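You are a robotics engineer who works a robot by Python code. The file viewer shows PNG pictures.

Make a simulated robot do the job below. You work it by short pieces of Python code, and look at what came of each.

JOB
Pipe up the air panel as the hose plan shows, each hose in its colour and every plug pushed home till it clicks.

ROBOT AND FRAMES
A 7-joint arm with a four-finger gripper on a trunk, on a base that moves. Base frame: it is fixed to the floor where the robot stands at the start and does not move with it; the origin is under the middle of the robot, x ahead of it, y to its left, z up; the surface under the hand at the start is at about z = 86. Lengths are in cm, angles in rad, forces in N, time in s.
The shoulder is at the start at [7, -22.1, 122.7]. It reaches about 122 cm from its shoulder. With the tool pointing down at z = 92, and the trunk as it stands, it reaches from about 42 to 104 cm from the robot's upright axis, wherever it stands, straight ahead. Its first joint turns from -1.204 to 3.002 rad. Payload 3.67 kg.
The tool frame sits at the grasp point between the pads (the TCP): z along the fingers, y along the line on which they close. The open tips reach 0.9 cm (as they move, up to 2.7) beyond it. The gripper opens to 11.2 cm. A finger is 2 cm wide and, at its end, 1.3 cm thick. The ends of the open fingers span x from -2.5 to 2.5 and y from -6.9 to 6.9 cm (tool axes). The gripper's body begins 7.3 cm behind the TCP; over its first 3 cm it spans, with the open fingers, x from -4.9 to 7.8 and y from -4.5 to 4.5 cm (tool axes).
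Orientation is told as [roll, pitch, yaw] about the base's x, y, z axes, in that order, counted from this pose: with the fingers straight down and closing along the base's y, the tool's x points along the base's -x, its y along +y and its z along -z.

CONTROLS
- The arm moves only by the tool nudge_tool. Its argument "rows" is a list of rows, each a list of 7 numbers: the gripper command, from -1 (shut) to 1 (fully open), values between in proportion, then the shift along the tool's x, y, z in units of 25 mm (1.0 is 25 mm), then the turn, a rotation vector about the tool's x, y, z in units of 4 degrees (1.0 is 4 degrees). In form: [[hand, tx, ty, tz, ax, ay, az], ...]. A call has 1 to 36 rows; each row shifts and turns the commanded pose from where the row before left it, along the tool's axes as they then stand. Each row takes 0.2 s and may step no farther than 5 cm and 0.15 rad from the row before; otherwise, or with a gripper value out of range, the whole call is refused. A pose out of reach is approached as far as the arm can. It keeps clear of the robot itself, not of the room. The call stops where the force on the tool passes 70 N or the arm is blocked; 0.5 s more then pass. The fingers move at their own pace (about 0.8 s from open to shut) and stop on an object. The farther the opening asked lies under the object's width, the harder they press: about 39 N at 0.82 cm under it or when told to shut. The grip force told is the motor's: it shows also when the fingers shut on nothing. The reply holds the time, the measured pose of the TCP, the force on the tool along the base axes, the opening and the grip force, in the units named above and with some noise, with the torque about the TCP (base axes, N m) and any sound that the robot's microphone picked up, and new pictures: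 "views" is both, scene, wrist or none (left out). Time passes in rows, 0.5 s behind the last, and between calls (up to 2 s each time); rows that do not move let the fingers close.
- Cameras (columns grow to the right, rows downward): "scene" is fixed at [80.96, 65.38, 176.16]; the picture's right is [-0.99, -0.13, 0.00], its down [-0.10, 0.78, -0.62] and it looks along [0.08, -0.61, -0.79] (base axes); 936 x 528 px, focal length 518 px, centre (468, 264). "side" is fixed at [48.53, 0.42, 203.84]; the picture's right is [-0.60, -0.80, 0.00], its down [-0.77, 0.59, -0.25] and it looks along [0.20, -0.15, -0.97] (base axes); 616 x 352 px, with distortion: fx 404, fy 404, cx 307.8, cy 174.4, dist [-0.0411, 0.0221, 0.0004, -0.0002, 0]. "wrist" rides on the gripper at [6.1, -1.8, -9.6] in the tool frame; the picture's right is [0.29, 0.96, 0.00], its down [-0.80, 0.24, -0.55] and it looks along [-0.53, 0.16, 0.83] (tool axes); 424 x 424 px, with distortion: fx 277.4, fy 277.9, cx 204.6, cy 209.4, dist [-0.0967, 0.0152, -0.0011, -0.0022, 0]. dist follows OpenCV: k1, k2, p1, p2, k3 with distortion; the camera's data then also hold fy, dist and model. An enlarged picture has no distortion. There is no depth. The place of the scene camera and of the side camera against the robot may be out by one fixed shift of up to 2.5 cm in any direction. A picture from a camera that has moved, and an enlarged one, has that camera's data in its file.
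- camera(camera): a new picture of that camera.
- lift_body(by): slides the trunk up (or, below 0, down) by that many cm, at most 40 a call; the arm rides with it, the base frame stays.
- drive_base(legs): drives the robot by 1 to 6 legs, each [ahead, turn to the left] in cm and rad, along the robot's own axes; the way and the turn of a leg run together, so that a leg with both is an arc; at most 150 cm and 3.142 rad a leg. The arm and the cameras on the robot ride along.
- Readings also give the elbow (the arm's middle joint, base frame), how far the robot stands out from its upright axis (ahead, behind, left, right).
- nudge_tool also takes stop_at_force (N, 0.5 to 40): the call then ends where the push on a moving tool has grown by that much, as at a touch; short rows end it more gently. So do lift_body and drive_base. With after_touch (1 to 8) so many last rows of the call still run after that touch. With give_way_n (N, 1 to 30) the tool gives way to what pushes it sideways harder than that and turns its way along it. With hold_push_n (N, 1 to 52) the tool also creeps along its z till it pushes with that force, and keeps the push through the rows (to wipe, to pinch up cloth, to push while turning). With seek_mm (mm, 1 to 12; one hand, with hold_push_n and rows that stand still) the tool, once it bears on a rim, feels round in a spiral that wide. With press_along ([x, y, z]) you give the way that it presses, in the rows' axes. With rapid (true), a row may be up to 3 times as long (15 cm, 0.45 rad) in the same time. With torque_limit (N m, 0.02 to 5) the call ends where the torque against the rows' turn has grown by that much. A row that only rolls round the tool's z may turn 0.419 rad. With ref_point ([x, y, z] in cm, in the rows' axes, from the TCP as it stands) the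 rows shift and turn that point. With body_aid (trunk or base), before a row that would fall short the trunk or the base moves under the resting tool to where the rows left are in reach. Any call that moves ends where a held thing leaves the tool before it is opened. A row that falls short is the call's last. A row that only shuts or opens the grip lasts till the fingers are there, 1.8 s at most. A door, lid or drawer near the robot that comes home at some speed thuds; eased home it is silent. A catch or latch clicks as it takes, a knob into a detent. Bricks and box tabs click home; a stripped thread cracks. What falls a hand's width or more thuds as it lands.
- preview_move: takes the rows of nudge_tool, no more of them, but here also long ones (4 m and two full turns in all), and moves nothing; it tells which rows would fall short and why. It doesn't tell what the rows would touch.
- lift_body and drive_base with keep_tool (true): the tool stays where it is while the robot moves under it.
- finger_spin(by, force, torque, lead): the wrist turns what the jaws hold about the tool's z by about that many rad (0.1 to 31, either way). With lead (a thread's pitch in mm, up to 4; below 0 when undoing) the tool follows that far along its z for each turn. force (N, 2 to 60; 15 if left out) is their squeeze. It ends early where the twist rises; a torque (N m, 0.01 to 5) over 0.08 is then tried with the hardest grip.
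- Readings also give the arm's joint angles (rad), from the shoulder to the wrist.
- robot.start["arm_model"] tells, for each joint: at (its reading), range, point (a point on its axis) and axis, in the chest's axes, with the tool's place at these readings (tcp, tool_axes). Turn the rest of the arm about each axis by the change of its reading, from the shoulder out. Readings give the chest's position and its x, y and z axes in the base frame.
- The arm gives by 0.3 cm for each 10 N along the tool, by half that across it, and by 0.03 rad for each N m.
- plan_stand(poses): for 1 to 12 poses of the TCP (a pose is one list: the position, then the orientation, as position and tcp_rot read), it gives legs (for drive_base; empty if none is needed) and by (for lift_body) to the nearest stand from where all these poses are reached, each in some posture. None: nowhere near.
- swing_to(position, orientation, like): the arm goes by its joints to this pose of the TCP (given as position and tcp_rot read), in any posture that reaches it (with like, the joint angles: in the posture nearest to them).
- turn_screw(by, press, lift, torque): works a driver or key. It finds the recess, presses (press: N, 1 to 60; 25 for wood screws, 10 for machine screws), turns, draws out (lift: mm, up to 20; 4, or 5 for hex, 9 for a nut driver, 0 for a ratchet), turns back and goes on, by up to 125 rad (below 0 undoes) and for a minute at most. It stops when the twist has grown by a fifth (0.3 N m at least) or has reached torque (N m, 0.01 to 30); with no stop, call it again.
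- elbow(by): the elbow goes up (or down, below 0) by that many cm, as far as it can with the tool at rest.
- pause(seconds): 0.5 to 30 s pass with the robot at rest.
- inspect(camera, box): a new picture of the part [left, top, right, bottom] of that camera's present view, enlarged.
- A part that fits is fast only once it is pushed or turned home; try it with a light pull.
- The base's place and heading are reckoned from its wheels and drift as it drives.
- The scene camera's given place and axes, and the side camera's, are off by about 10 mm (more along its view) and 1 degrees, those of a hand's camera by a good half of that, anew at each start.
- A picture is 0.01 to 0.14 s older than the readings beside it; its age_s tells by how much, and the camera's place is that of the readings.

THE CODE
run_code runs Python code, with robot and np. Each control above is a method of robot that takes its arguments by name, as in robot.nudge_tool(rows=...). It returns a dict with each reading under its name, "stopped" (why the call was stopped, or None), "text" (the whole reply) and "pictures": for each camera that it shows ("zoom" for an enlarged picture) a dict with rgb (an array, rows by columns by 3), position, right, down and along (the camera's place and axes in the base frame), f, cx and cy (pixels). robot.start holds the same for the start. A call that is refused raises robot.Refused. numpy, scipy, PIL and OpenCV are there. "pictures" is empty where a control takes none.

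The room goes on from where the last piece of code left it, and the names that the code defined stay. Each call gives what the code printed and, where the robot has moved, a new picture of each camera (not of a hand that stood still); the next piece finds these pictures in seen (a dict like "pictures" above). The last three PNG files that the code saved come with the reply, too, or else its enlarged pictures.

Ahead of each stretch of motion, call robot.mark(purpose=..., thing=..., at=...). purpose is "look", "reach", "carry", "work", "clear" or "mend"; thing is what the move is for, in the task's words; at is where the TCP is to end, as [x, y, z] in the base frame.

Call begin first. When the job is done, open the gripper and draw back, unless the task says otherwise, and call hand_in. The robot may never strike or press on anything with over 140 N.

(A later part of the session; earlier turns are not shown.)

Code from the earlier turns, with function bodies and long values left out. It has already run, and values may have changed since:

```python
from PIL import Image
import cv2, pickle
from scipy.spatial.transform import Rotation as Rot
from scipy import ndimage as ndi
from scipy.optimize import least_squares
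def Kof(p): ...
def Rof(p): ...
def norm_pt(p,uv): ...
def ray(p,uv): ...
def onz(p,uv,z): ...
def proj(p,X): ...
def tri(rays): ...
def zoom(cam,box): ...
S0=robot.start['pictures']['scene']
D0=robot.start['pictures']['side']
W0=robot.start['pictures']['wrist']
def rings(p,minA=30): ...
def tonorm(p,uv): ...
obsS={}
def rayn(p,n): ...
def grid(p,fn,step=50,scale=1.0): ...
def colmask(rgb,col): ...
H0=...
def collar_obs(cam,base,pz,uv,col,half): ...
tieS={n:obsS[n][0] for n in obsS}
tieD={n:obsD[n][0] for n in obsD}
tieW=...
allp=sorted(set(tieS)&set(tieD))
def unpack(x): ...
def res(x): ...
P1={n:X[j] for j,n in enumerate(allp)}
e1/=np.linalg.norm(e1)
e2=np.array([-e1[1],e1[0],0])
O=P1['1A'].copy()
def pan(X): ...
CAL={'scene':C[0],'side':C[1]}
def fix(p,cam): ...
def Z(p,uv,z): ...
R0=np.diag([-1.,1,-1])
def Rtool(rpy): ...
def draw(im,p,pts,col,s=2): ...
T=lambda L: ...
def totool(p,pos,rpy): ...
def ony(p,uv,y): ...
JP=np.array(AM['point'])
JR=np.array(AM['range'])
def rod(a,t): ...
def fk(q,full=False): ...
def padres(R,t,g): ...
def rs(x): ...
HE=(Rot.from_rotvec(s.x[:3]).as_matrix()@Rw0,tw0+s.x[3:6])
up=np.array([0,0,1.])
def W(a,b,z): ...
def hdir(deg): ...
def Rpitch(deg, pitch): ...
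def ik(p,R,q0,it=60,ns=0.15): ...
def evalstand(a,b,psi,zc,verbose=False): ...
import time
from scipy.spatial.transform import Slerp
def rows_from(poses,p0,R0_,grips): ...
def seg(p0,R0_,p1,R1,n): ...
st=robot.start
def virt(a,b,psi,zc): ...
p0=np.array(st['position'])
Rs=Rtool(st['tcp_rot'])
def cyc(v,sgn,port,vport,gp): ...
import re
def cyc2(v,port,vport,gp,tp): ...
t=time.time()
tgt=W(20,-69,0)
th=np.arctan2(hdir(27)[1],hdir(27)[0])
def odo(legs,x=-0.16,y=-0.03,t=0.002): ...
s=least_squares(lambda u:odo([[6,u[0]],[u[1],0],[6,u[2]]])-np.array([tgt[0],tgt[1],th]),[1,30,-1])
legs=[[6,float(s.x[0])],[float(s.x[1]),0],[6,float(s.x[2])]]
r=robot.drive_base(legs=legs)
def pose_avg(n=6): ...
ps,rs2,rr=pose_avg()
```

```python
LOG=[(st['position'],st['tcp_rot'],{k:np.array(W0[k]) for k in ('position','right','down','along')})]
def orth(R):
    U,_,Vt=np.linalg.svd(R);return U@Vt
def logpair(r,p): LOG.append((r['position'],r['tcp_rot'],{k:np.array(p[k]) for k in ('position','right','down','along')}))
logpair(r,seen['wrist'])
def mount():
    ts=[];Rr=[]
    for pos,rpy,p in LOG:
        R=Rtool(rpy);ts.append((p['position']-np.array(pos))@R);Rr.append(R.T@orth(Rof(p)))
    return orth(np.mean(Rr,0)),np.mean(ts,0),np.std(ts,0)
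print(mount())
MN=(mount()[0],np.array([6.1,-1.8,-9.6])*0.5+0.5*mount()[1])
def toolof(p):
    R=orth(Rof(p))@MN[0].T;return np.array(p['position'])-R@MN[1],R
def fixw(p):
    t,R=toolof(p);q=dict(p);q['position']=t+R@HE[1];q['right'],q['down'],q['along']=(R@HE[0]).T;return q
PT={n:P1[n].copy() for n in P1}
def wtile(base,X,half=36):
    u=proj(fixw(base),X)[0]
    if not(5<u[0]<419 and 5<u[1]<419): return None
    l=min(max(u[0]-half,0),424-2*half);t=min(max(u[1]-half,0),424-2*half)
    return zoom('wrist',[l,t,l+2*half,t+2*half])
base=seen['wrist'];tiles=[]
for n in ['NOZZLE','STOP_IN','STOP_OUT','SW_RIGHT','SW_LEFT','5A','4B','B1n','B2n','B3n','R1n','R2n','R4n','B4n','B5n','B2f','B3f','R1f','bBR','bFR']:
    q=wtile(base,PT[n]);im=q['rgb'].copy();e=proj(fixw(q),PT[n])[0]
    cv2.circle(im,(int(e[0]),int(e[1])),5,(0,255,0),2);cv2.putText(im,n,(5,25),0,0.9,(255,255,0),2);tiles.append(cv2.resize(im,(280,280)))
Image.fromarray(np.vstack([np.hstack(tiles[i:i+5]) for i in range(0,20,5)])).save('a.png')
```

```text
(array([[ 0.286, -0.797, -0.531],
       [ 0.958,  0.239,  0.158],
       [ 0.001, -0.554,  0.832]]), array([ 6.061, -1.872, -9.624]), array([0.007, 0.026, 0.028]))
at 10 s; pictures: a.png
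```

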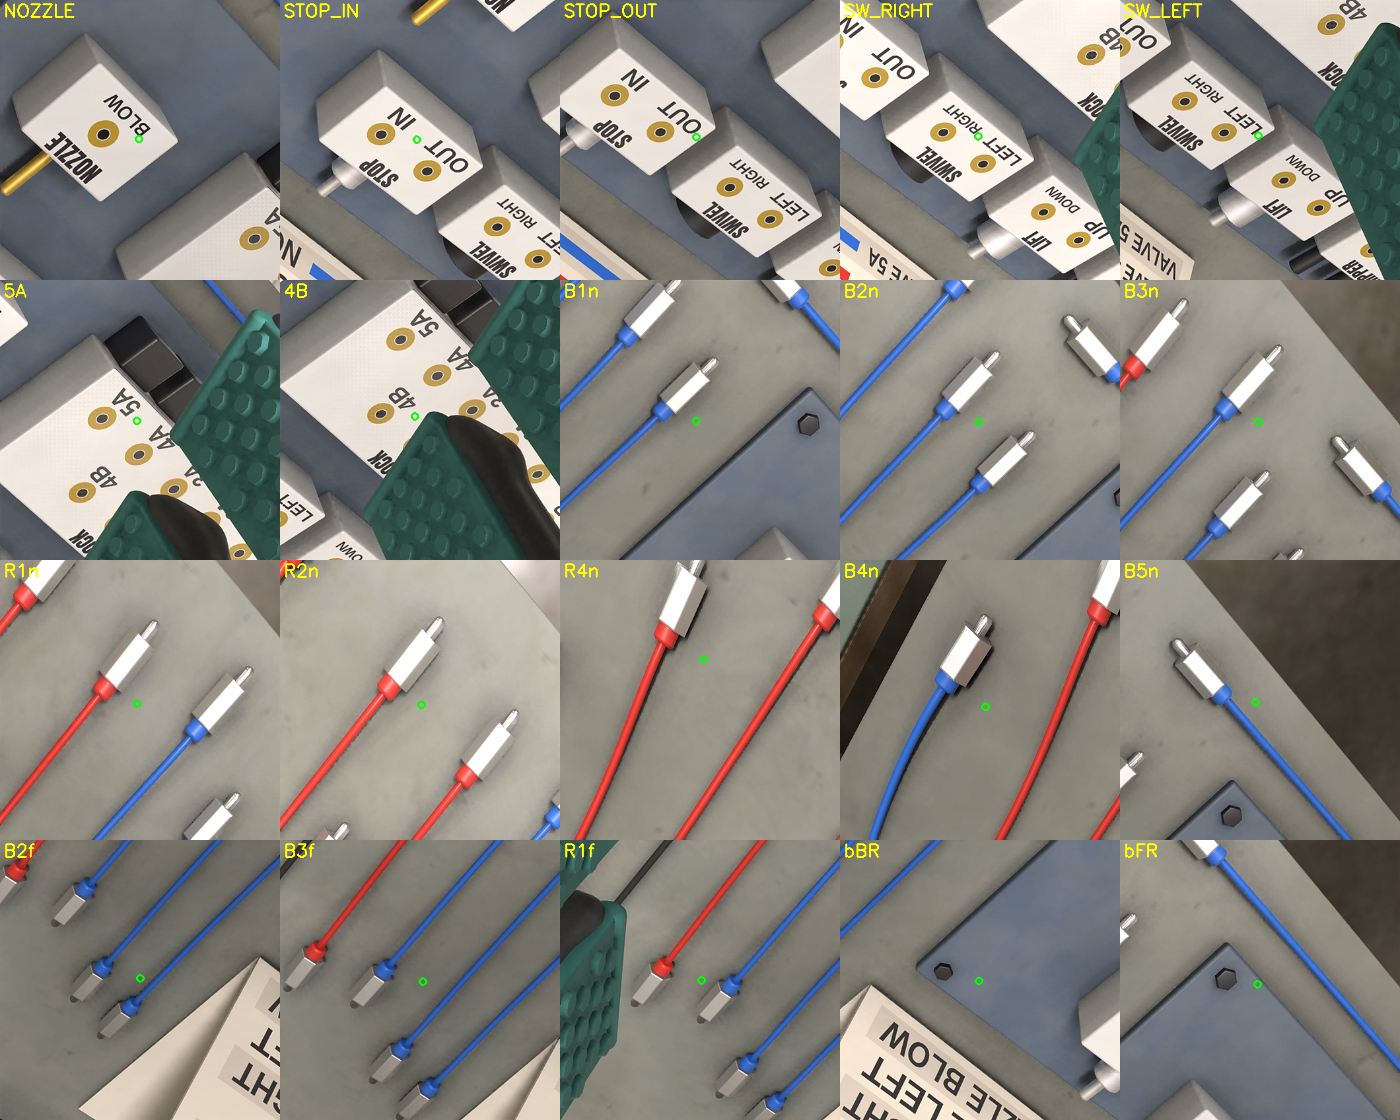

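```python
def det_collar(q,e,col,rad=25):
    m=colmask(q['rgb'],col);m=ndi.binary_fill_holes(ndi.binary_closing(m,iterations=1))
    dt=ndi.distance_transform_edt(m);yy,xx=np.mgrid[:m.shape[0],:m.shape[1]]
    dt[np.hypot(xx-e[0],yy-e[1])>rad]=0
    if dt.max()<3: return None
    w=np.clip(dt-0.75*dt.max(),0,None);return np.array([(w*xx).sum()/w.sum(),(w*yy).sum()/w.sum()])
def det_ring(q,e,rad=30):
    hsv=cv2.cvtColor(q['rgb'],cv2.COLOR_RGB2HSV)
    m=(hsv[...,0]>14)&(hsv[...,0]<32)&(hsv[...,1]>80)&(hsv[...,2]>50)
    mf=ndi.binary_fill_holes(m);lab,n=ndi.label(mf);best=None
    for i in range(1,n+1):
        mm=lab==i;A=mm.sum()
        if A<80 or (mm&~m).sum()<0.08*A: continue
        ys,xs=np.nonzero(mm)
        if xs.min()==0 or ys.min()==0 or xs.max()==m.shape[1]-1 or ys.max()==m.shape[0]-1: continue
        C=np.cov(xs,ys);fill=A/(4*np.pi*np.sqrt(np.linalg.det(C)))
        if fill<0.993: continue
        # the hole's own centre is less biased by perspective; blend the two
        hy,hx=np.nonzero(mm&~m);k=(len(hx)/A)
        co=np.array([xs.mean(),ys.mean()]);ci=np.array([hx.mean(),hy.mean()])
        if np.hypot(*(co-ci))>0.12*np.sqrt(A): continue
        c=co if A<3000 else ci+(ci-co)*k/(1-k)
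        d=np.hypot(*(c-e))
        if d<rad and (best is None or d<best[0]): best=(d,c)
    return None if best is None else best[1]
def det_bolt(q,e,rad=25):
    m=cv2.cvtColor(q['rgb'],cv2.COLOR_RGB2HSV);m=(m[...,1]<55)&(m[...,2]<110)|(m[...,2]<50)
    m=ndi.binary_opening(ndi.binary_fill_holes(m),iterations=3);lab,n=ndi.label(m)
    for i in range(1,n+1):
        ys,xs=np.nonzero(lab==i);c=np.array([xs.mean(),ys.mean()])
        if np.hypot(*(c-e))<rad and len(xs)<4000: return c
def det(q,e,n,rad=25):
    if n in obsS: return det_ring(q,e,rad)
    if n[0]=='b': return det_bolt(q,e,rad)
    return det_collar(q,e,H0[n[:-1]][0],rad)
VIEWS=[]  # (tool pos, tool R, drift?, {name:(norm,sigma)})
t_,R_=toolof(W0);VIEWS.append((t_,R_,True,{n:(v,0.002) for n,v in tieW.items()}))
ob={}
for n in ['NOZZLE','STOP_IN','STOP_OUT','SW_RIGHT','SW_LEFT','LIFT_DOWN','5A','4A','4B','B1n','B2n','B3n','R1n','R2n','R4n','B4n','B5n','B2f','B3f','R1f','bBR','bFR']:
    q=wtile(base,PT[n]);e=proj(fixw(q),PT[n])[0]+np.array([-53,-18])
    c=det(q,e,n,35)
    if c is not None: ob[n]=(tonorm(q,c),0.0005 if n in obsS else 0.0012)
    print(n,None if c is None else c-e)
t_,R_=toolof(base);VIEWS.append((t_,R_,False,ob))
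from scipy.sparse import lil_matrix
def BA(verbose=True):
    global HE,CAL,PT,O,e1,e2,ZP,ZC,PADG
    names=allp;idx={n:i for i,n in enumerate(names)};nv=len(VIEWS)
    o_pt=31+6*nv
    def un(x):
        C=[(Rot.from_rotvec(x[6*i:6*i+3]).as_matrix()@orth(Rof(c)),np.array(c['position'])+x[6*i+3:6*i+6]) for i,c in enumerate((S0,D0))]
        he=(Rot.from_rotvec(x[12:15]).as_matrix()@MN[0],MN[1]+x[15:18])
        return C,he,x[18:25],x[25:28],x[28:31],x[31:o_pt].reshape(-1,6),x[o_pt:].reshape(-1,3)
    fo=[]
    for tie in (tieS,tieD):
        ns=[n for n in names if n in tie]
        fo.append((np.array([idx[n] for n in ns]),np.array([tie[n] for n in ns]),np.array([0.00012 if n in obsS else (0.003 if n[0]=='K' or n[:2]=='B5' else 0.0008) for n in ns])))
    wo=[(np.array([idx[n] for n in v[3]]),np.array([o[0] for o in v[3].values()]),np.array([o[1] for o in v[3].values()])) for v in VIEWS]
    ip=[idx[n] for n in obsS];ic=[idx[n] for n in names if n[0] in 'BRK' and n not in obsS]
    def rr(X,R,t,o):
        Y=(X[o[0]]-t)@R;return ((Y[:,:2]/Y[:,2:]-o[1])/o[2][:,None]).ravel()
    def f(x,parts=False):
        C,he,g,zz,tilt,dv,X=un(x);r=[]
        for i in range(2): r.append(rr(X,*C[i],fo[i]))
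        for v,o,d in zip(VIEWS,wo,dv):
            Rd=rod(d[:3]/(np.linalg.norm(d[:3])+1e-12),np.linalg.norm(d[:3]));R=Rd@v[1];t=v[0]+d[3:]
            r.append(rr(X,R@he[0],t+R@he[1],o))
        for v,d in zip(VIEWS,dv): r.append(d/(np.array([.002,.002,.03,3,3,.1]) if v[2] else np.array([.0015,.0015,.0015,.05,.05,.05])))
        r+=[np.array(padres(*he,g)),x[12:15]/0.01,x[15:18]/0.5,[(g[2]-0.85)/0.05,g[4]/0.1,(g[0]-2.5)/0.05]]
        r+=[x[0:3]/0.03,x[3:6]/3,x[6:9]/0.03,x[9:12]/3,tilt/0.001]
        pl=(X[:,0]-92)*tilt[0]+(X[:,1]-15)*tilt[1]
        r+=[(X[ip,2]-zz[0]-pl[ip])/0.01,(X[ic,2]-zz[1]-pl[ic])/0.05,[zz[2]]]
        return r if parts else np.concatenate(r)
    x0=np.r_[np.zeros(18),2.5,.5,.85,-3.5,0,2.47,.52,90.3,86,0,0,0,0,np.zeros(6*nv),np.array([PT[n] for n in names]).ravel()]
    for i,(cam,c) in enumerate((('scene',S0),('side',D0))):
        x0[6*i:6*i+3]=Rot.from_matrix(orth(CAL[cam][0])@orth(Rof(c)).T).as_rotvec();x0[6*i+3:6*i+6]=CAL[cam][1]-c['position']
    x0[12:15]=Rot.from_matrix(HE[0]@MN[0].T).as_rotvec();x0[15:18]=HE[1]-MN[1]
    s=least_squares(f,x0,loss='soft_l1',f_scale=2,x_scale='jac',max_nfev=40)
    C,HE,PADG,zz,tilt,dv,X=un(s.x);CAL={'scene':C[0],'side':C[1]};PT={n:X[idx[n]] for n in names};ZP,ZC=zz[:2]
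    O=PT['1A'].copy();e1=PT['5A']-PT['1A'];e1[2]=0;e1/=np.linalg.norm(e1);e2=np.array([-e1[1],e1[0],0])
    cov=np.linalg.pinv(s.jac.T@s.jac);sd=np.sqrt(np.diag(cov))
    if verbose:
        print('cost',round(s.cost,1),'rms',[round(float(np.sqrt(np.mean(np.square(p)))),2) for p in f(s.x,True)[:2+nv]])
        print('HE',HE[1],s.x[12:15],'sd',sd[15:18],'z',zz[:2],'tilt',tilt[:2],'O',O,'sd',sd[o_pt:o_pt+3],'ang',np.degrees(np.arctan2(e2[1],e2[0])),'len',np.linalg.norm(PT['5A']-PT['1A']))
        print('view corr',dv[-3:])
    return s
s=BA()
for n in ('R3f','R4f','GR_OPEN','2B'): print(n,PT[n],pan(PT[n]))
```

```text
NOZZLE [-1.554  9.739]
STOP_IN [-2.012  8.934]
STOP_OUT [-1.351  9.752]
SW_RIGHT [-0.616 10.971]
SW_LEFT [ 0.268 12.042]
LIFT_DOWN [ 1.074 12.88 ]
5A [-0.169 13.292]
4A [ 0.376 14.108]
4B [ 0.296 13.46 ]
B1n [-0.178  3.619]
B2n [0.735 1.441]
B3n [-2.077  0.855]
R1n [ 1.889 -3.758]
R2n [ 1.568 -7.82 ]
R4n [-2.183 -8.643]
B4n [ -7.928 -16.255]
B5n [3.151 8.988]
B2f [-3.654  0.771]
B3f [-4.634 -0.792]
R1f [-5.502 -2.173]
bBR None
bFR [ 3.27  10.263]
cost 18.6 rms [0.29, 0.33, 0.38, 0.29]
HE [ 6.354 -2.554 -9.98 ] [-0.005  0.001  0.005] sd [0.032 0.035 0.06 ] z [91.048 86.763] tilt [-0. -0.] O [92.29  28.375 91.044] sd [0.54  0.864 0.883] ang -21.94387957935696 len 15.914495964443212
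view corr [[-0.     0.001 -0.006  0.168 -0.054 -0.032]
 [ 0.    -0.001  0.    -0.001  0.001  0.008]]
R3f [ 95.661 -41.984  86.786] [64.001 29.42  86.786]
R4f [ 97.733 -50.981  86.787] [71.572 34.703 86.787]
GR_OPEN [110.547  34.538  91.042] [-12.539  14.631  91.042]
2B [94.679 23.115 91.046] [ 3.986  4.181 91.046]
at 10 s; pictures: 241_zoom.png, 242_zoom.png, 243_zoom.png
```

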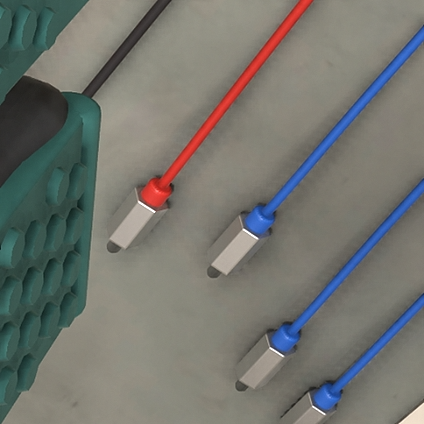

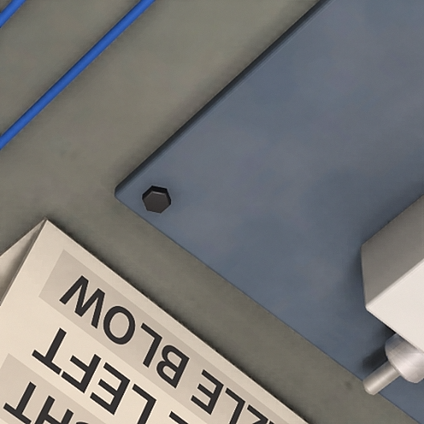

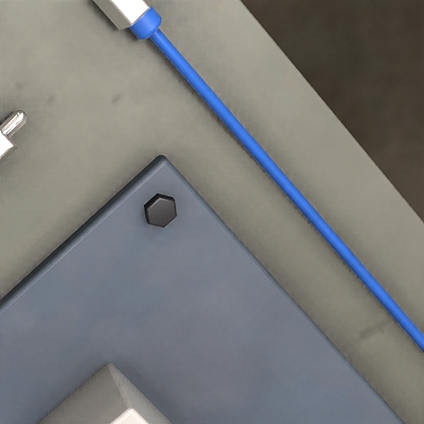

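```python
last=r
def chest(r=None):
    r=r or last;return np.array(r['chest position']),orth(np.array(r['chest axes']).T)
def ikb(p,R,q0,**k):
    c,Rc=chest();q,e,el=ik(Rc.T@(p-c),Rc.T@R,q0,**k);return q,e,pan(Rc@el+c)
print('shoulder',pan(chest()[1]@JP[1]+chest()[0]))
pre=(W(63,18,99),Rpitch(0,35))
rng=np.random.default_rng(0);sols=[]
for i in range(60):
    q0=rng.uniform(JR[:,0],JR[:,1])*0.7
    q,e,el=ikb(*pre,q0,it=50,ns=0.02)
    if e<0.05: sols.append((el[2],q,el))
for z_,q,el in sorted(sols,key=lambda a:a[0]): print(q,el)
```

```text
shoulder [ 35.28  -53.294 132.514]
[ 0.291  0.202 -2.145  1.919 -2.8   -1.408  2.647] [ 39.715 -32.614  84.86 ]
[ 0.061  0.371 -2.298  1.919 -2.674 -1.289  2.929] [ 51.834 -38.782  85.253]
[-0.028  0.447 -2.35   1.919  0.509  1.232 -0.101] [ 56.767 -40.8    86.684]
[ 0.654  0.031 -1.871  1.919  0.117  1.506 -0.915] [ 24.969 -22.129  92.01 ]
[-0.245  0.651 -2.452  1.919 -2.558 -1.078 -2.967] [ 68.106 -44.222  93.041]
[-0.261  0.666 -2.458  1.919  0.587  1.066  0.195] [ 68.865 -44.385  93.646]
[2.633 2.246 0.633 1.919 0.609 0.889 0.504] [ 78.255 -45.177 104.156]
[ 1.104 -0.024 -1.511  1.919 -0.161  1.495 -1.404] [ 16.171 -10.934 108.883]
[2.496 2.138 0.639 1.919 0.595 0.808 0.662] [ 81.42  -44.585 109.882]
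[ 1.513  0.07  -1.186  1.919 -0.389  1.371 -1.843] [ 17.96   -4.316 128.171]
[1.626 1.824 1.1   1.919 0.374 0.574 1.331] [ 85.234 -38.58  130.298]
[1.428 1.804 1.253 1.919 0.326 0.555 1.429] [ 84.964 -37.537 132.602]
[1.339 1.798 1.322 1.919 0.305 0.548 1.47 ] [ 84.812 -37.096 133.525]
[1.306 1.797 1.349 1.919 0.298 0.546 1.485] [ 84.751 -36.934 133.857]
[ 1.64   0.128 -1.09   1.919  2.691 -1.31   1.159] [ 20.65   -3.292 134.356]
[1.242 1.794 1.4   1.919 0.282 0.541 1.514] [ 84.625 -36.62  134.491]
[1.076 1.79  1.533 1.919 0.243 0.531 1.588] [ 84.258 -35.817 136.053]
[0.998 1.79  1.596 1.919 0.224 0.527 1.623] [ 84.064 -35.438 136.763]
[0.988 1.79  1.604 1.919 0.222 0.526 1.627] [ 84.038 -35.389 136.855]
[ 1.738  0.184 -1.018  1.919 -0.494  1.255 -2.094] [ 23.483  -2.939 139.048]
[ 1.786  0.213 -0.984  1.919 -0.513  1.226 -2.149] [ 25.08   -2.92  141.225]
[0.409 1.828 2.059 1.919 0.053 0.505 1.929] [ 81.84  -32.064 142.42 ]
[-0.05   1.933  2.362  1.919 -0.164  0.516  2.311] [ 77.768 -27.608 148.376]
[ 2.006  0.378 -0.838  1.919 -0.584  1.075 -2.418] [ 34.482  -4.286 150.261]
[ 2.929  1.14  -0.702  1.919 -0.269  0.537  2.504] [ 75.032 -25.131 151.049]
[ 2.926  1.139 -0.701  1.919 -0.271  0.538  2.508] [ 74.98  -25.087 151.093]
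[ 2.926  1.139 -0.701  1.919 -0.271  0.538  2.508] [ 74.976 -25.083 151.097]
[ 2.925  1.138 -0.7    1.919 -0.272  0.538  2.51 ] [ 74.947 -25.058 151.121]
[ 2.921  1.136 -0.699  1.919 -0.274  0.539  2.515] [ 74.872 -24.995 151.184]
[-0.226  2.009  2.445  1.919  2.862 -0.54  -0.618] [ 74.735 -24.883 151.291]
[ 2.816  1.078 -0.663  1.919 -0.349  0.564  2.661] [ 72.401 -22.987 153.019]
[-0.356  2.083  2.486  1.919 -0.37   0.573  2.706] [ 71.567 -22.352 153.543]
[ 2.113  0.47  -0.777  1.919 -0.604  0.994 -2.557] [ 39.946  -5.839 153.574]
[ 2.181  0.534 -0.742  1.919  2.532 -0.941  0.492] [ 43.677  -7.133 155.228]
[ 2.624  0.942 -0.633  1.919 -0.479  0.638  2.957] [ 66.106 -18.499 156.095]
[-0.565  2.239  2.509  1.919  2.634 -0.663 -0.108] [ 64.151 -17.255 156.678]
[ 2.565  0.894 -0.633  1.919  2.628 -0.669 -0.091] [ 63.687 -16.958 156.799]
[ 2.298  0.646 -0.692  1.919  2.537 -0.85   0.323] [ 50.209  -9.814 157.086]
[ 2.528  0.861 -0.636  1.919  2.609 -0.69  -0.031] [ 62.032 -15.955 157.155]
[-0.755  2.411  2.479  1.919  2.555 -0.784  0.191] [ 54.991 -12.103 157.633]
[-0.732  2.389  2.485  1.919 -0.58   0.767 -2.987] [ 56.205 -12.727 157.666]
[-0.729  2.387  2.485  1.919 -0.579  0.766 -2.99 ] [ 56.326 -12.79  157.667]
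[-0.728  2.386  2.486  1.919 -0.579  0.765 -2.991] [ 56.367 -12.811 157.667]
[-0.728  2.386  2.486  1.919 -0.579  0.765 -2.992] [ 56.392 -12.824 157.667]
at 10 s; pictures: none, as the robot has not moved
```

```python
def rpy_of(R): return [float(v) for v in Rot.from_matrix(R@R0.T).as_euler('xyz')]
def fkb(q):
    c,Rc=chest();p,R,pts,ax=fk(q,True);return Rc@p+c,Rc@R,pts@Rc.T+c
pre=(W(63.5,21,98),Rpitch(0,36))
qn,e,el=ikb(*pre,[1.6,1.6,1.2,1.7,0.5,0.5,1.2],it=50,ns=0.0);print(qn,e,el)
qc=np.array(last['joint angles'])
for k in np.linspace(0,1,11):
    p,R,pts=fkb(qc+(qn-qc)*k);print(round(k,1),pan(p),pan(pts[5]),pan(pts[3]),R[:,2])
print(rpy_of(pre[1]))
```

```text
[1.556 1.76  1.147 1.836 0.41  0.536 1.338] 6.548833811154891e-14 [ 84.234 -35.45  131.092]
0.0 [ 52.314  -4.419 130.957] [ 52.331  -4.426 153.107] [ 32.168 -37.223 182.001] [ 0.001  0.001 -1.   ]
0.1 [ 45.763   0.315 119.306] [ 47.645   1.482 141.345] [ 36.689 -27.791 177.952] [-0.017  0.098 -0.995]
0.2 [ 38.265   2.322 108.82 ] [ 42.853   4.146 130.413] [ 41.525 -19.932 172.074] [ 0.001  0.223 -0.975]
0.3 [ 30.738   2.87  100.695] [ 38.525   4.646 121.355] [ 46.732 -14.106 164.922] [ 0.057  0.356 -0.933]
0.4 [24.323  3.458 95.372] [ 35.274   4.186 114.612] [ 52.303 -10.618 157.132] [ 0.155  0.471 -0.869]
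0.5 [20.293  5.277 92.561] [ 33.731   3.741 110.102] [ 58.165  -9.599 149.371] [ 0.291  0.537 -0.792]
0.6 [19.883  8.776 91.525] [ 34.474   3.825 107.438] [ 64.169 -11.022 142.293] [ 0.454  0.527 -0.719]
0.7 [24.038 13.48  91.532] [ 37.92    4.396 106.208] [ 70.093 -14.702 136.495] [ 0.615  0.428 -0.663]
0.8 [33.13  18.133 92.276] [ 44.189   4.951 106.224] [ 75.645 -20.313 132.479] [ 0.739  0.24  -0.63 ]
0.9 [46.729 21.117 94.114] [ 52.982   4.743 107.657] [ 80.484 -27.41  130.612] [ 0.791 -0.015 -0.612]
1.0 [63.5 21.  98. ] [ 63.505   3.077 111.015] [ 84.234 -35.45  131.092] [ 0.75  -0.302 -0.588]
[0.0, 0.9424777960769379, 2.758599704268866]
at 10 s; pictures: none, as the robot has not moved
```

```python
for tp,pit in (((63.5,8,117),55),((63.5,12,115),60),((65,10,120),70)):
  pre=(W(*tp),Rpitch(0,pit))
  for seed in ([1.6,1.6,1.2,1.7,0.5,0.5,1.2],[2.2,1.5,0.6,1.9,0.9,0.9,1.0],[2.5,1.3,0.2,1.9,1.2,0.9,0.9]):
    qn,e,el=ikb(*pre,seed,it=50,ns=0.0)
    path=np.array([pan(fkb(qc+(qn-qc)*k)[0]) for k in np.linspace(0,1,11)])
    print(tp,pit,qn,round(e,2),el,'min z',path[:,2].min().round(1),'min e1',path[:,0].min().round(1),'max e2',path[:,1].max().round(1))
```

```text
(63.5, 8, 117) 55 [1.68  1.988 1.556 2.099 1.222 1.163 0.644] 0.0 [ 86.921 -46.512 130.517] min z 101.1 min e1 13.6 max e2 15.2
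(63.5, 8, 117) 55 [2.407 2.068 1.114 2.099 1.084 1.481 0.499] 0.0 [ 83.481 -43.682 115.159] min z 111.0 min e1 22.4 max e2 19.2
(63.5, 8, 117) 55 [2.608 2.124 1.016 2.099 1.025 1.589 0.438] 0.0 [ 81.056 -42.01  110.285] min z 113.4 min e1 25.0 max e2 20.4
(63.5, 12, 115) 60 [1.682 1.89  1.525 1.978 1.271 1.2   0.609] 0.0 [ 86.026 -41.498 130.912] min z 101.5 min e1 14.4 max e2 18.8
(63.5, 12, 115) 60 [2.424 1.973 1.026 1.978 1.127 1.469 0.502] 0.0 [ 83.518 -39.798 118.095] min z 111.9 min e1 25.2 max e2 22.6
(63.5, 12, 115) 60 [2.655 2.041 0.904 1.978 1.056 1.582 0.443] 0.0 [ 81.231 -38.448 112.892] min z 115.0 min e1 28.6 max e2 23.8
(65, 10, 120) 70 [1.714 1.859 1.633 1.913 1.424 1.469 0.522] 0.0 [ 85.653 -39.971 131.12 ] min z 104.0 min e1 14.3 max e2 20.4
(65, 10, 120) 70 [2.442 1.906 1.113 1.913 1.271 1.703 0.469] 0.0 [ 83.463 -37.259 120.758] min z 114.6 min e1 25.8 max e2 24.3
(65, 10, 120) 70 [2.703 1.961 0.953 1.913 1.191 1.813 0.43 ] 0.0 [ 81.474 -35.515 116.175] min z 117.8 min e1 30.3 max e2 25.1
at 10 s; pictures: none, as the robot has not moved
```

```python
pre=(W(63.8,13,113),Rpitch(0,52))
qn,e,el=ikb(*pre,[2.2,1.8,0.9,1.9,1.0,1.1,0.8],it=50,ns=0.0)
path=np.array([pan(fkb(qc+(qn-qc)*k)[0]) for k in np.linspace(0,1,11)]);print(qn,el);print(path)
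robot.mark(purpose='reach',thing='red hose, far plug',at=[float(v) for v in W(64,29,88)])
last=robot.swing_to(position=[float(v) for v in pre[0]],orientation=rpy_of(pre[1]),like=[float(v) for v in qn]);print(last['text'])
```

```text
[2.239 1.989 1.089 2.009 1.054 1.233 0.557] [ 84.736 -42.691 119.922]
[[ 52.314  -4.419 130.957]
 [ 45.614   1.601 121.047]
 [ 37.71    5.633 113.57 ]
 [ 30.15    8.637 109.254]
 [ 24.518  11.483 107.973]
 [ 22.123  14.598 108.902]
 [ 23.749  17.791 110.867]
 [ 29.524  20.303 112.74 ]
 [ 38.908  21.034 113.773]
 [ 50.815  18.873 113.754]
 [ 63.8    13.    113.   ]]
time_s: 19.0
position: [80.5, -35.62, 113.12]
tcp_rot: [-0.001, 0.665, 2.758]
ft_force: [-0.4, -0.4, 0.2]
wrist_torque: [0.01, 0.02, 0.01]
finger_gap: 11.19
gripper_force: 0.0
joint angles: [2.231, 1.988, 1.101, 2.033, 1.045, 1.246, 0.578]
elbow: [21.32, -34.4, 120.13]
trunk travel left (down, up): [-77.4, 6.6]
robot x, y, heading: [20.68, 36.9, 0.093]
stands out: [58.2, 28.0, 30.0, 85.1]
chest position: [20.89, 36.0, 132.38]
chest axes: [[0.9957, 0.0923, -0.0001], [-0.0923, 0.9957, 0.0084], [0.0009, -0.0083, 1.0]]
at 19 s; pictures: scene, wrist, side
```

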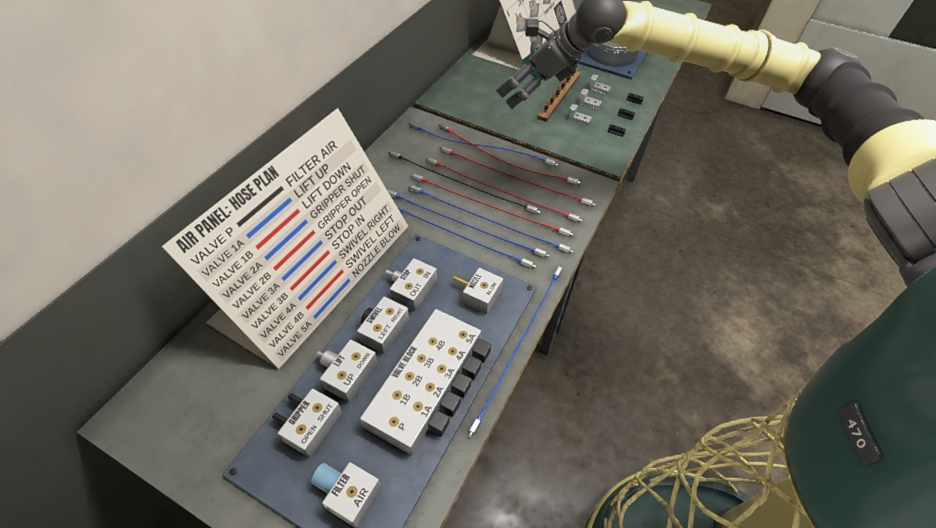

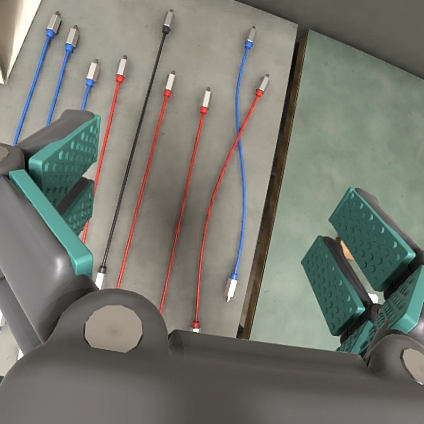

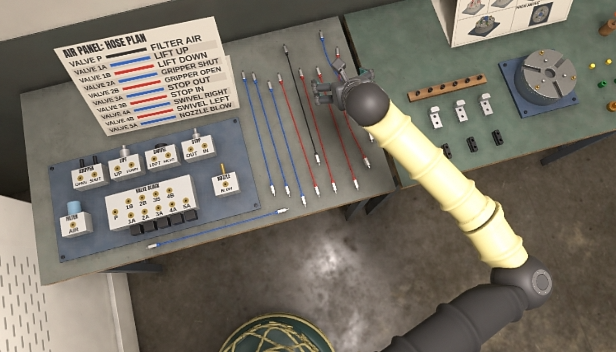

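```python
def addview(names,rad=30,half=36,shift=(0,0),show=True,sig=None):
    base=robot.camera(camera='wrist')['pictures']['wrist'];ob={};tiles=[]
    for n in names:
        d=(PT[n]-fixw(base)['position'])@np.array(fixw(base)['along'])
        hf=int(max(36,277*2.0/d)) if half==36 else half
        q=wtile(base,PT[n],hf)
        if q is None: continue
        e=proj(fixw(q),PT[n])[0];c=det(q,e+np.array(shift),n,rad);im=q['rgb'].copy()
        cv2.circle(im,(int(e[0]),int(e[1])),4,(0,255,0),2)
        if c is not None:
            ob[n]=(tonorm(q,c),max(0.0004,0.01/d) if n in obsS else max(0.001,0.04/d));cv2.circle(im,(int(c[0]),int(c[1])),4,(255,0,255),2)
        cv2.putText(im,n,(5,25),0,0.9,(255,255,0),2);tiles.append(cv2.resize(im,(240,240)))
    if show and tiles:
        while len(tiles)%5: tiles.append(np.zeros((240,240,3),np.uint8))
        Image.fromarray(np.vstack([np.hstack(tiles[i:i+5]) for i in range(0,len(tiles),5)])).save('t.png')
    t_,R_=toolof(base)
    if ob: VIEWS.append((t_,R_,False,ob))
    return list(ob)
logpair(last,seen['wrist']);print(mount())
print(addview(['B2f','B3f','R1f','R2f','R3f','R4f','B4f','B4n'],rad=45))
s=BA()
for n in ('R3f','R4f','GR_OPEN','2B'): print(n,PT[n],pan(PT[n]))
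```

```text
(array([[ 0.287, -0.798, -0.53 ],
       [ 0.958,  0.239,  0.159],
       [ 0.   , -0.554,  0.833]]), array([ 6.055, -1.849, -9.585]), array([0.011, 0.039, 0.06 ]))
['B2f', 'B3f', 'R1f', 'R2f', 'R3f', 'R4f', 'B4f', 'B4n']
cost 19.9 rms [0.29, 0.35, 0.37, 0.31, 0.16]
HE [ 6.37  -2.53  -9.984] [-0.003  0.     0.006] sd [0.026 0.023 0.058] z [91.219 86.957] tilt [ 0.    -0.001] O [92.318 28.11  91.21 ] sd [0.172 0.266 0.239] ang -22.03533724657265 len 15.866258179324598
view corr [[ 0.     0.001 -0.007  0.192  0.165 -0.017]
 [ 0.001 -0.    -0.    -0.002 -0.008  0.012]
 [ 0.    -0.     0.     0.002  0.009 -0.007]]
R3f [ 95.587 -42.034  87.001] [63.794 29.347 87.001]
R4f [ 97.633 -50.965  87.006] [71.305 34.594 87.006]
GR_OPEN [110.531  34.228  91.207] [-12.504  14.587  91.207]
2B [94.691 22.863 91.214] [ 3.973  4.169 91.214]
at 19 s; pictures: t.png
```

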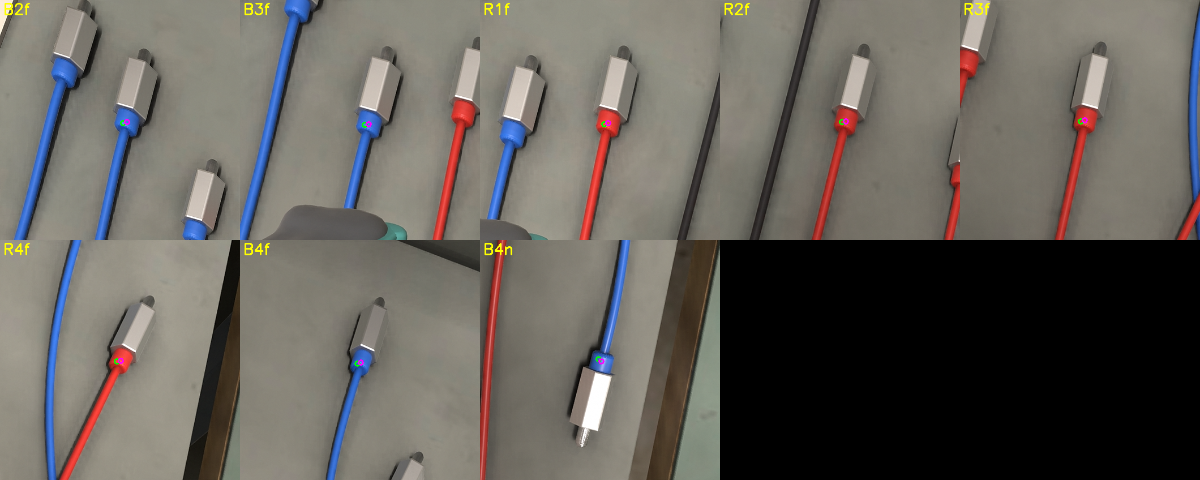

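```python
WP=seen['wrist']
def now():
    global WP
    WP=robot.camera(camera='wrist')['pictures']['wrist'];return toolof(WP)
def gcmd(gap): return float(np.clip(2*gap/11.2-1,-1,1))
GRIP=1.0
def plan(way,p0_,R0_,v=4.2,w=0.13,ease=True,smooth=0.35):
    # smooth path through way points (corners rounded), eased at both ends
    K=[(np.array(p0_,float),R0_)]+[(np.array(p,float),R) for p,R in way]
    cost=[max(np.linalg.norm(K[i+1][0]-K[i][0])/v,np.linalg.norm(Rot.from_matrix(K[i][1].T@K[i+1][1]).as_rotvec())/w,1e-3) for i in range(len(K)-1)]
    S=np.r_[0,np.cumsum(cost)];sl=Slerp(S,Rot.from_matrix([k[1] for k in K]));Pp=np.array([k[0] for k in K])
    def at(s):
        hw=min(s,S[-1]-s,smooth*min(cost) if len(cost)>1 else 0,2.0)
        ss=np.clip(s+np.linspace(-hw,hw,9),0,S[-1])
        return np.array([np.interp(ss,S,Pp[:,i]).mean() for i in range(3)]),sl(ss).mean().as_matrix()
    n=int(np.ceil(S[-1]))+(2 if ease and S[-1]>1 else 0)
    sp=np.ones(n)
    if ease and n>=3:
        sp[0]=0.4;sp[-1]=0.3
        if n>=5: sp[1]=0.8;sp[-2]=0.65
    while sp.sum()<S[-1]-1e-6: sp=np.insert(sp,len(sp)//2,1)
    return [at(min(s,S[-1])) for s in np.cumsum(sp)/sp.sum()*S[-1]]
def show(r):
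    p,R=now();z=R[:,2]
    ex={k:v for k,v in r.items() if k not in ('pictures','text','stopped','time_s','position','tcp_rot','ft_force','wrist_torque','finger_gap','gripper_force','joint angles','elbow','trunk travel left (down, up)','robot x, y, heading','stands out','chest position','chest axes')}
    print('t',r['time_s'],'stop',r['stopped'],'| pan',pan(p),'pitch %.1f'%np.degrees(np.arctan2(R[2,0]*0-z[2],R[2,0])),'| F',r['ft_force'],'T',r['wrist_torque'],'gap',r['finger_gap'],'gf',r['gripper_force'],'\n   q',r['joint angles'],'elbow',pan(r['elbow']).round(0),ex)
def send(rows,**k):
    global last,GRIP
    last=robot.nudge_tool(rows=rows,**k);GRIP=rows[-1][0];show(last)
    if last['stopped'] is None: logpair(last,WP)
    return last
def move(way,gap=None,v=4.2,w=0.13,check=True,gfrom=0.0,dry=False,tail=0,ease=True,smooth=0.35,**k):
    p,R=now();ps=plan(way,p,R,v,w,ease,smooth);ps=ps+[ps[-1]]*tail
    g1=GRIP if gap is None else gcmd(gap)
    gr=[g1 if (i+1)/len(ps)>gfrom else GRIP for i in range(len(ps))]
    rows=rows_from(ps,p,R,gr)
    if len(rows)>36: print('too many rows',len(rows));return None
    if check or dry:
        t=robot.preview_move(rows=rows)['text']
        if dry or not t.startswith('every'): print('PREVIEW',len(rows),t);return None
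    r=send(rows,**k);pe,Re=toolof(WP);print('   err',(pe-ps[-1][0])@np.array([e1,e2,up]).T,np.degrees(Rot.from_matrix(Re@ps[-1][1].T).as_rotvec()))
    return r
def mark(purpose,thing,p): robot.mark(purpose=purpose,thing=thing,at=[round(float(v),1) for v in p])
ALPHA=22;ZT=2.6
Rg=Rpitch(0,ALPHA)
corner=PT['R3f']+e2*1.2;corner[2]=ZC-0.6
pg=corner-Rg@np.array([-2.5,0,ZT])
mark('reach','red hose, far plug',pg)
move([(pg-2.5*e2+4.5*up,Rpitch(0,25))],gap=2.9)
```

```text
t 21.9 stop None | pan [63.725 26.471 94.392] pitch 25.3 | F [-0.7, -1.0, 0.0] T [0.0, 0.02, 0.0] gap 2.87 gf 0.0 
   q [2.623, 2.019, 0.36, 1.73, 0.237, 0.548, 1.04] elbow [ 81. -38. 112.] {"joints allow a turn about the tool's z of": [2.793, -4.887]}
   err [-0.069 -0.102  0.243] [0.139 0.293 0.019]
at 22 s; pictures: scene, wrist, side
```

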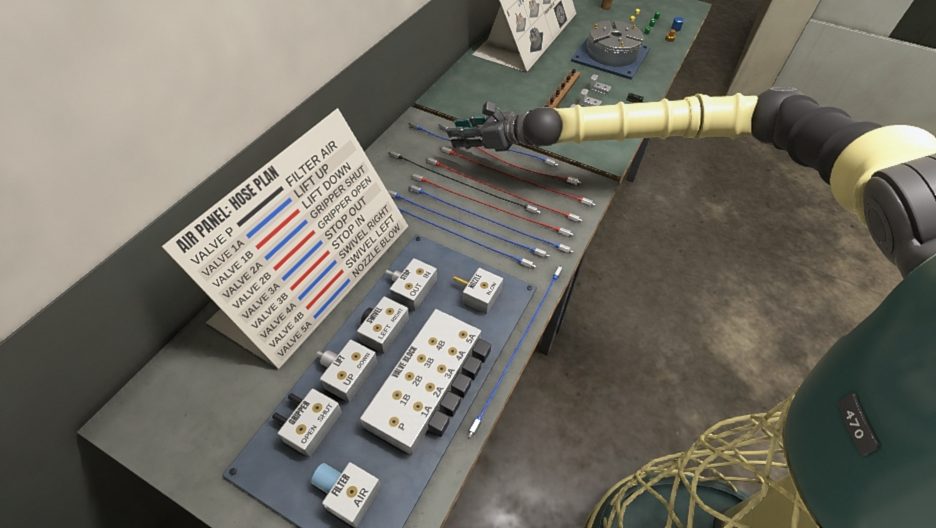

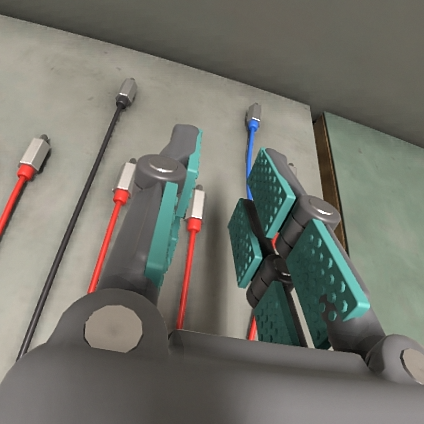

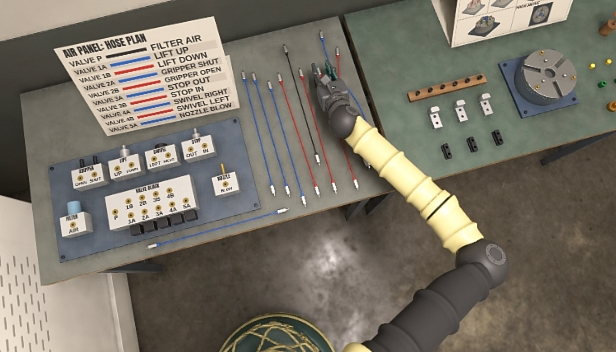

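```python
print(addview(['R1f','R2f','R3f','B4f'],rad=45,show=False))
s=BA()
for n in ('R3f',): print(n,PT[n],pan(PT[n]))
wz=fixw(zoom('wrist',[160,135,310,285]));grid(wz,'a.png',scale=2.2)
sz=fix(zoom('scene',[425,85,581,173]),'scene')
pt,Rt=now();T=lambda L:np.array(L,float)@Rt.T+pt
im=cv2.resize(sz['rgb'],None,fx=1.5,fy=1.5,interpolation=cv2.INTER_CUBIC)
for y in (-1.435,1.435):
  for sx in (1,-1): draw(im,sz,T([[sx*.5,y,2.6],[sx*2.5,y,2.6],[sx*2.5,y,-1.8],[sx*.5,y,-1.8],[sx*.5,y,2.6]]),(255,255,0),1.5)
draw(im,sz,T([[-4.9,-2,-7.3],[-4.9,2,-7.3],[-4.9,2,-10.3],[-4.9,-2,-10.3],[-4.9,-2,-7.3]]),(255,0,0),1.5)
Image.fromarray(im).save('b.png')
wp=fixw(zoom('wrist',[165,175,235,245]));grid(wp,'c.png',scale=2)
```

```text
['R1f', 'R2f', 'R3f', 'B4f']
cost 23.1 rms [0.29, 0.35, 0.35, 0.32, 0.23, 0.28]
HE [  6.37   -2.53  -10.022] [-0.004  0.001  0.007] sd [0.026 0.023 0.056] z [91.042 86.77 ] tilt [ 0.    -0.001] O [92.483 28.325 91.029] sd [0.142 0.176 0.154] ang -22.060054417112916 len 15.943159164246556
view corr [[ 0.    -0.001 -0.001 -0.    -0.014  0.031]
 [-0.001 -0.001  0.     0.041 -0.032 -0.014]
 [ 0.     0.     0.    -0.042  0.051 -0.012]]
R3f [ 95.732 -42.164  86.826] [64.108 29.485 86.826]
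at 22 s; pictures: a.png, b.png, c.png
```

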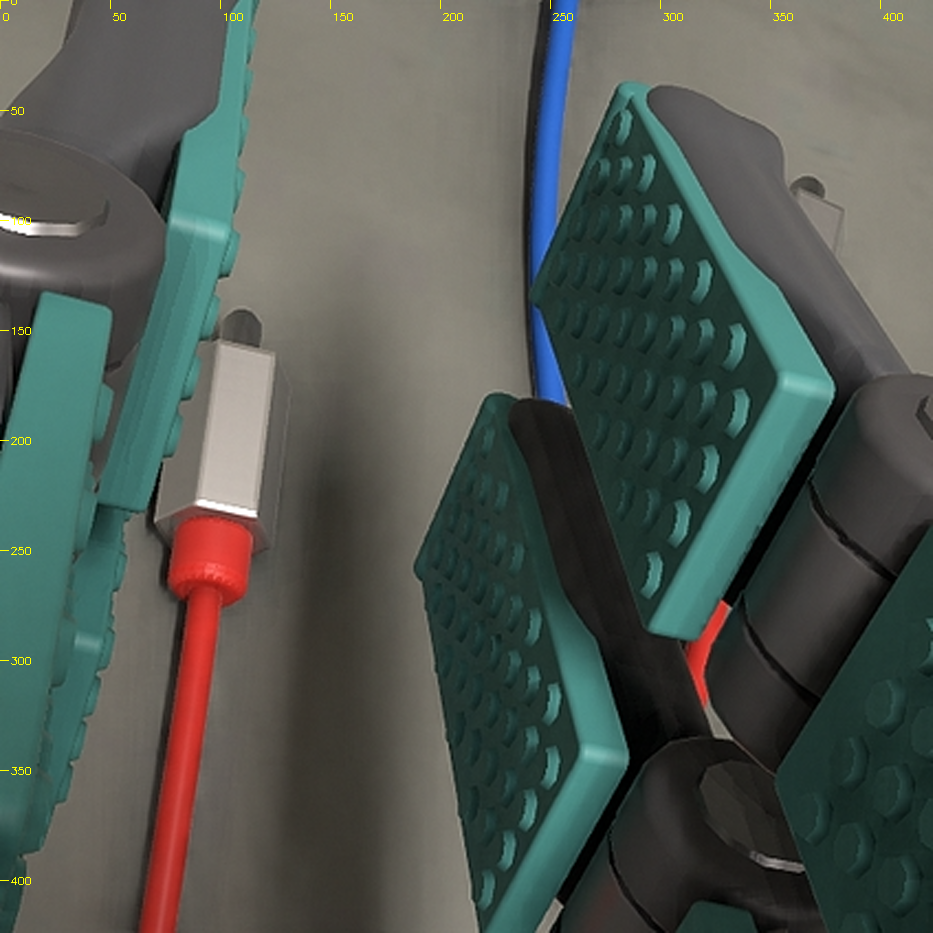

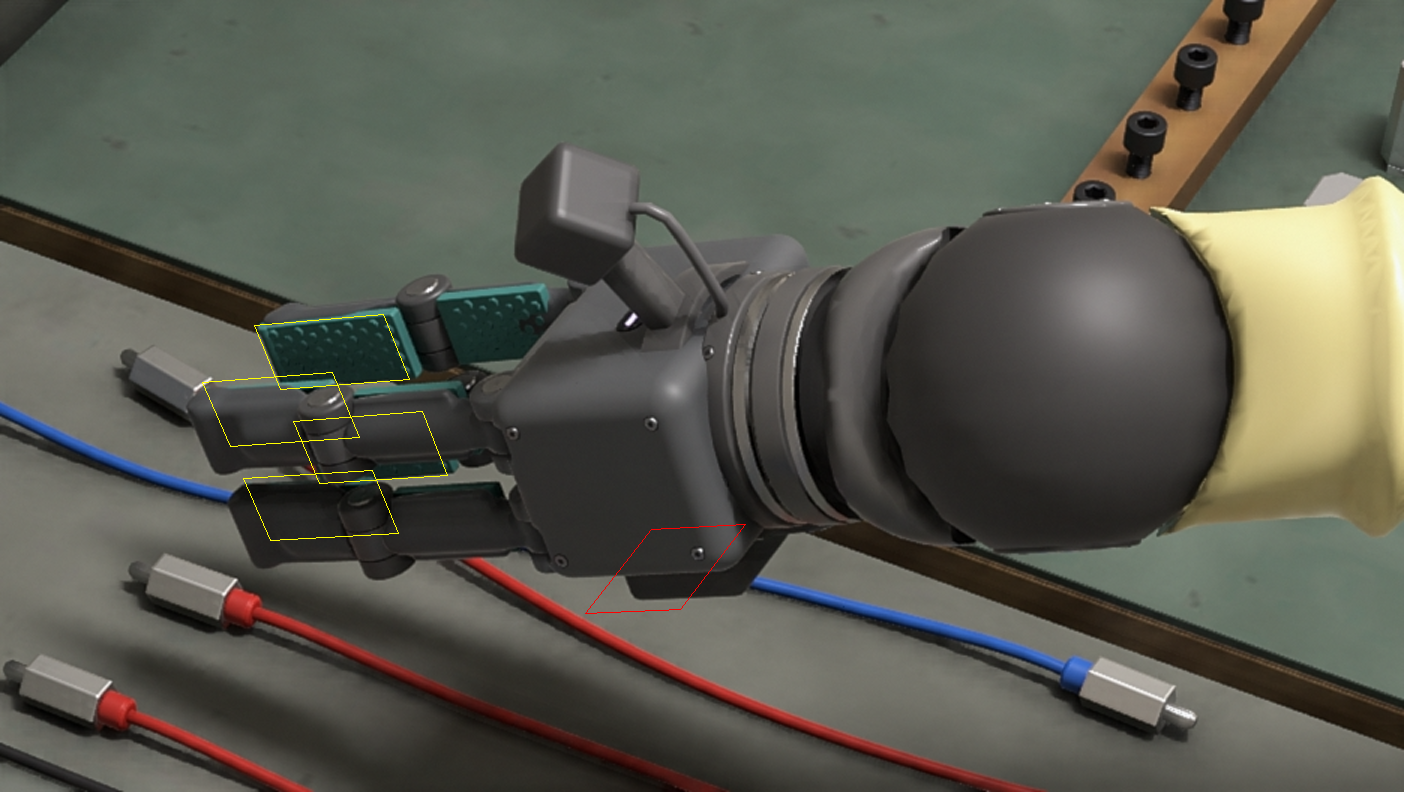

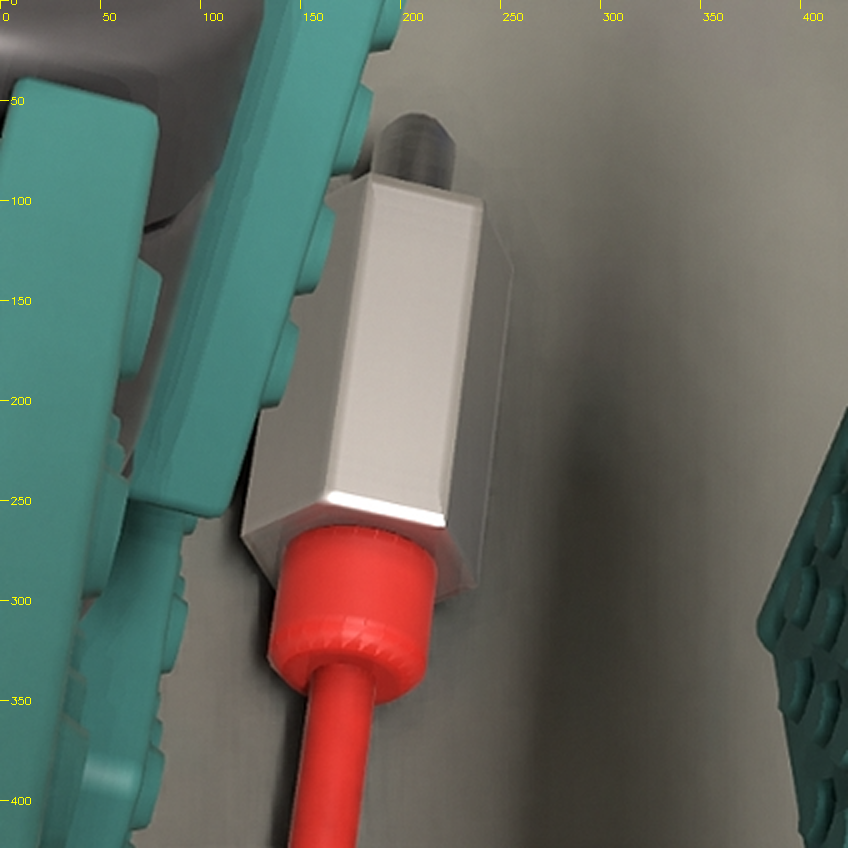

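```python
def intool(p):
    pt,Rt=toolof(WP);q=dict(p);q['position']=(np.array(p['position'])-pt)@Rt
    for k in ('right','down','along'): q[k]=np.array(p[k])@Rt
    return q
wzt=intool(wz)
for nm,u in (('+x tip outer',(620,84)),('+x tip inner',(532,299)),('+x base outer',(782,378)),('+x base inner',(648,630)),('-x tip inner',(487,396)),('-x tip outer',(415,571)),('-x base inner',(584,750))):
    print(nm,ony(wzt,np.array(u)/2.2,1.435))
# hex vertices of the plug: (k, s, pixel); k = corner index (0 = right side, 1 = top right, 2 = top left, 3 = left side)
hv=[(2,0,(371,174)),(1,0,(484,200)),(0,0,(514,266)),(2,1,(324,500)),(1,1,(447,527)),(3,1,(243,538)),(0,1,(477,588))]
def hexpt(c,a,k,s,rc,L,roll=0):
    right=np.cross(a,up);right/=np.linalg.norm(right);u2=np.cross(right,a);an=np.radians(60*k)+roll
    return c-a*s*L+rc*(np.cos(an)*right+np.sin(an)*u2)
def f(x):
    a=hdir(x[2]);c=W(x[0],x[1],ZC+0.04)
    return np.concatenate([proj(wp,hexpt(c,a,k,s,x[3],x[4]))[0]-np.array(u)/2 for k,s,u in hv])
s=least_squares(f,[64,32.2,0,.75,2.4]);print(s.x,s.fun.round(1))
print('pin tip',pan(onz(wp,(210,60),ZC+0.04)))
szt=intool(sz)
for u in ((630,595),(745,595)):
    o,d=ray(szt,np.array(u)/1.5);print('box',o+d*(-4.9-o[0])/d[0])
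```

```text
+x tip outer [2.494 1.435 2.519]
+x tip inner [0.573 1.435 2.442]
+x base outer [ 2.65   1.435 -2.185]
+x base inner [ 0.828  1.435 -2.188]
-x tip inner [-0.478  1.435  2.543]
-x tip outer [-2.426  1.435  2.485]
-x base inner [-0.185  1.435 -2.187]
[64.1   32.312  1.249  0.738  2.381] [-0.1 -0.2  0.1  0.1 -0.   0.1  0.4  0.5 -0.7  0.  -0.2 -0.3  0.6 -0.2]
pin tip [64.08  33.283 86.81 ]
box [-4.9   -1.194 -8.288]
box [ -4.9    -1.428 -12.015]
at 22 s; pictures: none, as the robot has not moved
```

```python
MN=(mount()[0],mount()[1]);print(mount())
ALPHA=20;ZT=2.62;S0G=1.5
plugF=W(64.10,32.31,86.8);pa_=hdir(1.25)
Rg=Rpitch(1.25,ALPHA)
corner=plugF-pa_*S0G;corner[2]=86.15
pg=corner-Rg@np.array([-2.5,0,ZT])
move([(pg+0.7*up,Rg)],v=2.5)
p,R=now();d=pg-0.45*up-p
ps=seg(p,R,pg+0.35*up,Rg,1)+seg(pg+0.35*up,Rg,pg-0.45*up,Rg,6)
rows=rows_from(ps,p,R,[GRIP]*7)+[[GRIP,*(Rg.T@(0.05*up)/2.5),0,0,0]]
send([[float(v) for v in r_] for r_ in rows],stop_at_force=3,after_touch=1)
p,R=now();print('corner',pan(p+R@np.array([-2.5,0,2.52])));print(last['text'])
wp=fixw(zoom('wrist',[175,165,285,275]));grid(wp,'a.png',scale=2)
sz=fix(zoom('scene',[410,110,566,198]),'scene');Image.fromarray(sz['rgb']).save('b.png')
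```

```text
(array([[ 0.287, -0.798, -0.53 ],
       [ 0.958,  0.239,  0.159],
       [-0.   , -0.554,  0.833]]), array([ 6.077, -1.814, -9.54 ]), array([0.04 , 0.07 , 0.093]))
t 23.9 stop None | pan [64.283 29.212 89.787] pitch 20.0 | F [-0.3, -0.2, -0.6] T [0.0, -0.02, 0.01] gap 2.87 gf 0.0 
   q [2.82, 2.128, 0.225, 1.553, 0.094, 0.375, 1.021] elbow [ 77. -38. 106.] {"joints allow a turn about the tool's z of": [2.618, -5.236]}
   err [ 0.115  0.008 -0.308] [-0.018  0.004  0.015]
t 26.3 stop None | pan [64.262 29.17  89.254] pitch 20.0 | F [-0.7, 0.2, 1.2] T [0.05, -0.01, 0.03] gap 2.87 gf 0.1 
   q [2.829, 2.136, 0.216, 1.539, 0.089, 0.365, 1.019] elbow [ 77. -38. 106.] {"joints allow a turn about the tool's z of": [2.618, -5.236], 'a touch in row 7; it went on from row 8': ''}
corner [64.229 30.682 86.042]
time_s: 26.3
position: [95.47, -42.17, 89.13]
tcp_rot: [0.002, 1.224, 2.78]
ft_force: [-0.7, 0.2, 1.2]
wrist_torque: [0.05, -0.01, 0.03]
finger_gap: 2.87
gripper_force: 0.1
joint angles: [2.829, 2.136, 0.216, 1.539, 0.089, 0.365, 1.019]
elbow: [28.85, -28.8, 105.59]
joints allow a turn about the tool's z of: [2.618, -5.236]
a touch in row 7; it went on from row 8
trunk travel left (down, up): [-77.4, 6.6]
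robot x, y, heading: [20.68, 36.91, 0.093]
stands out: [71.3, 28.0, 30.0, 89.6]
chest position: [20.73, 36.82, 132.71]
chest axes: [[0.9957, 0.0923, 0.0], [-0.0923, 0.9957, 0.0019], [0.0002, -0.0019, 1.0]]
at 26 s; pictures: scene, wrist, side, a.png, b.png
```

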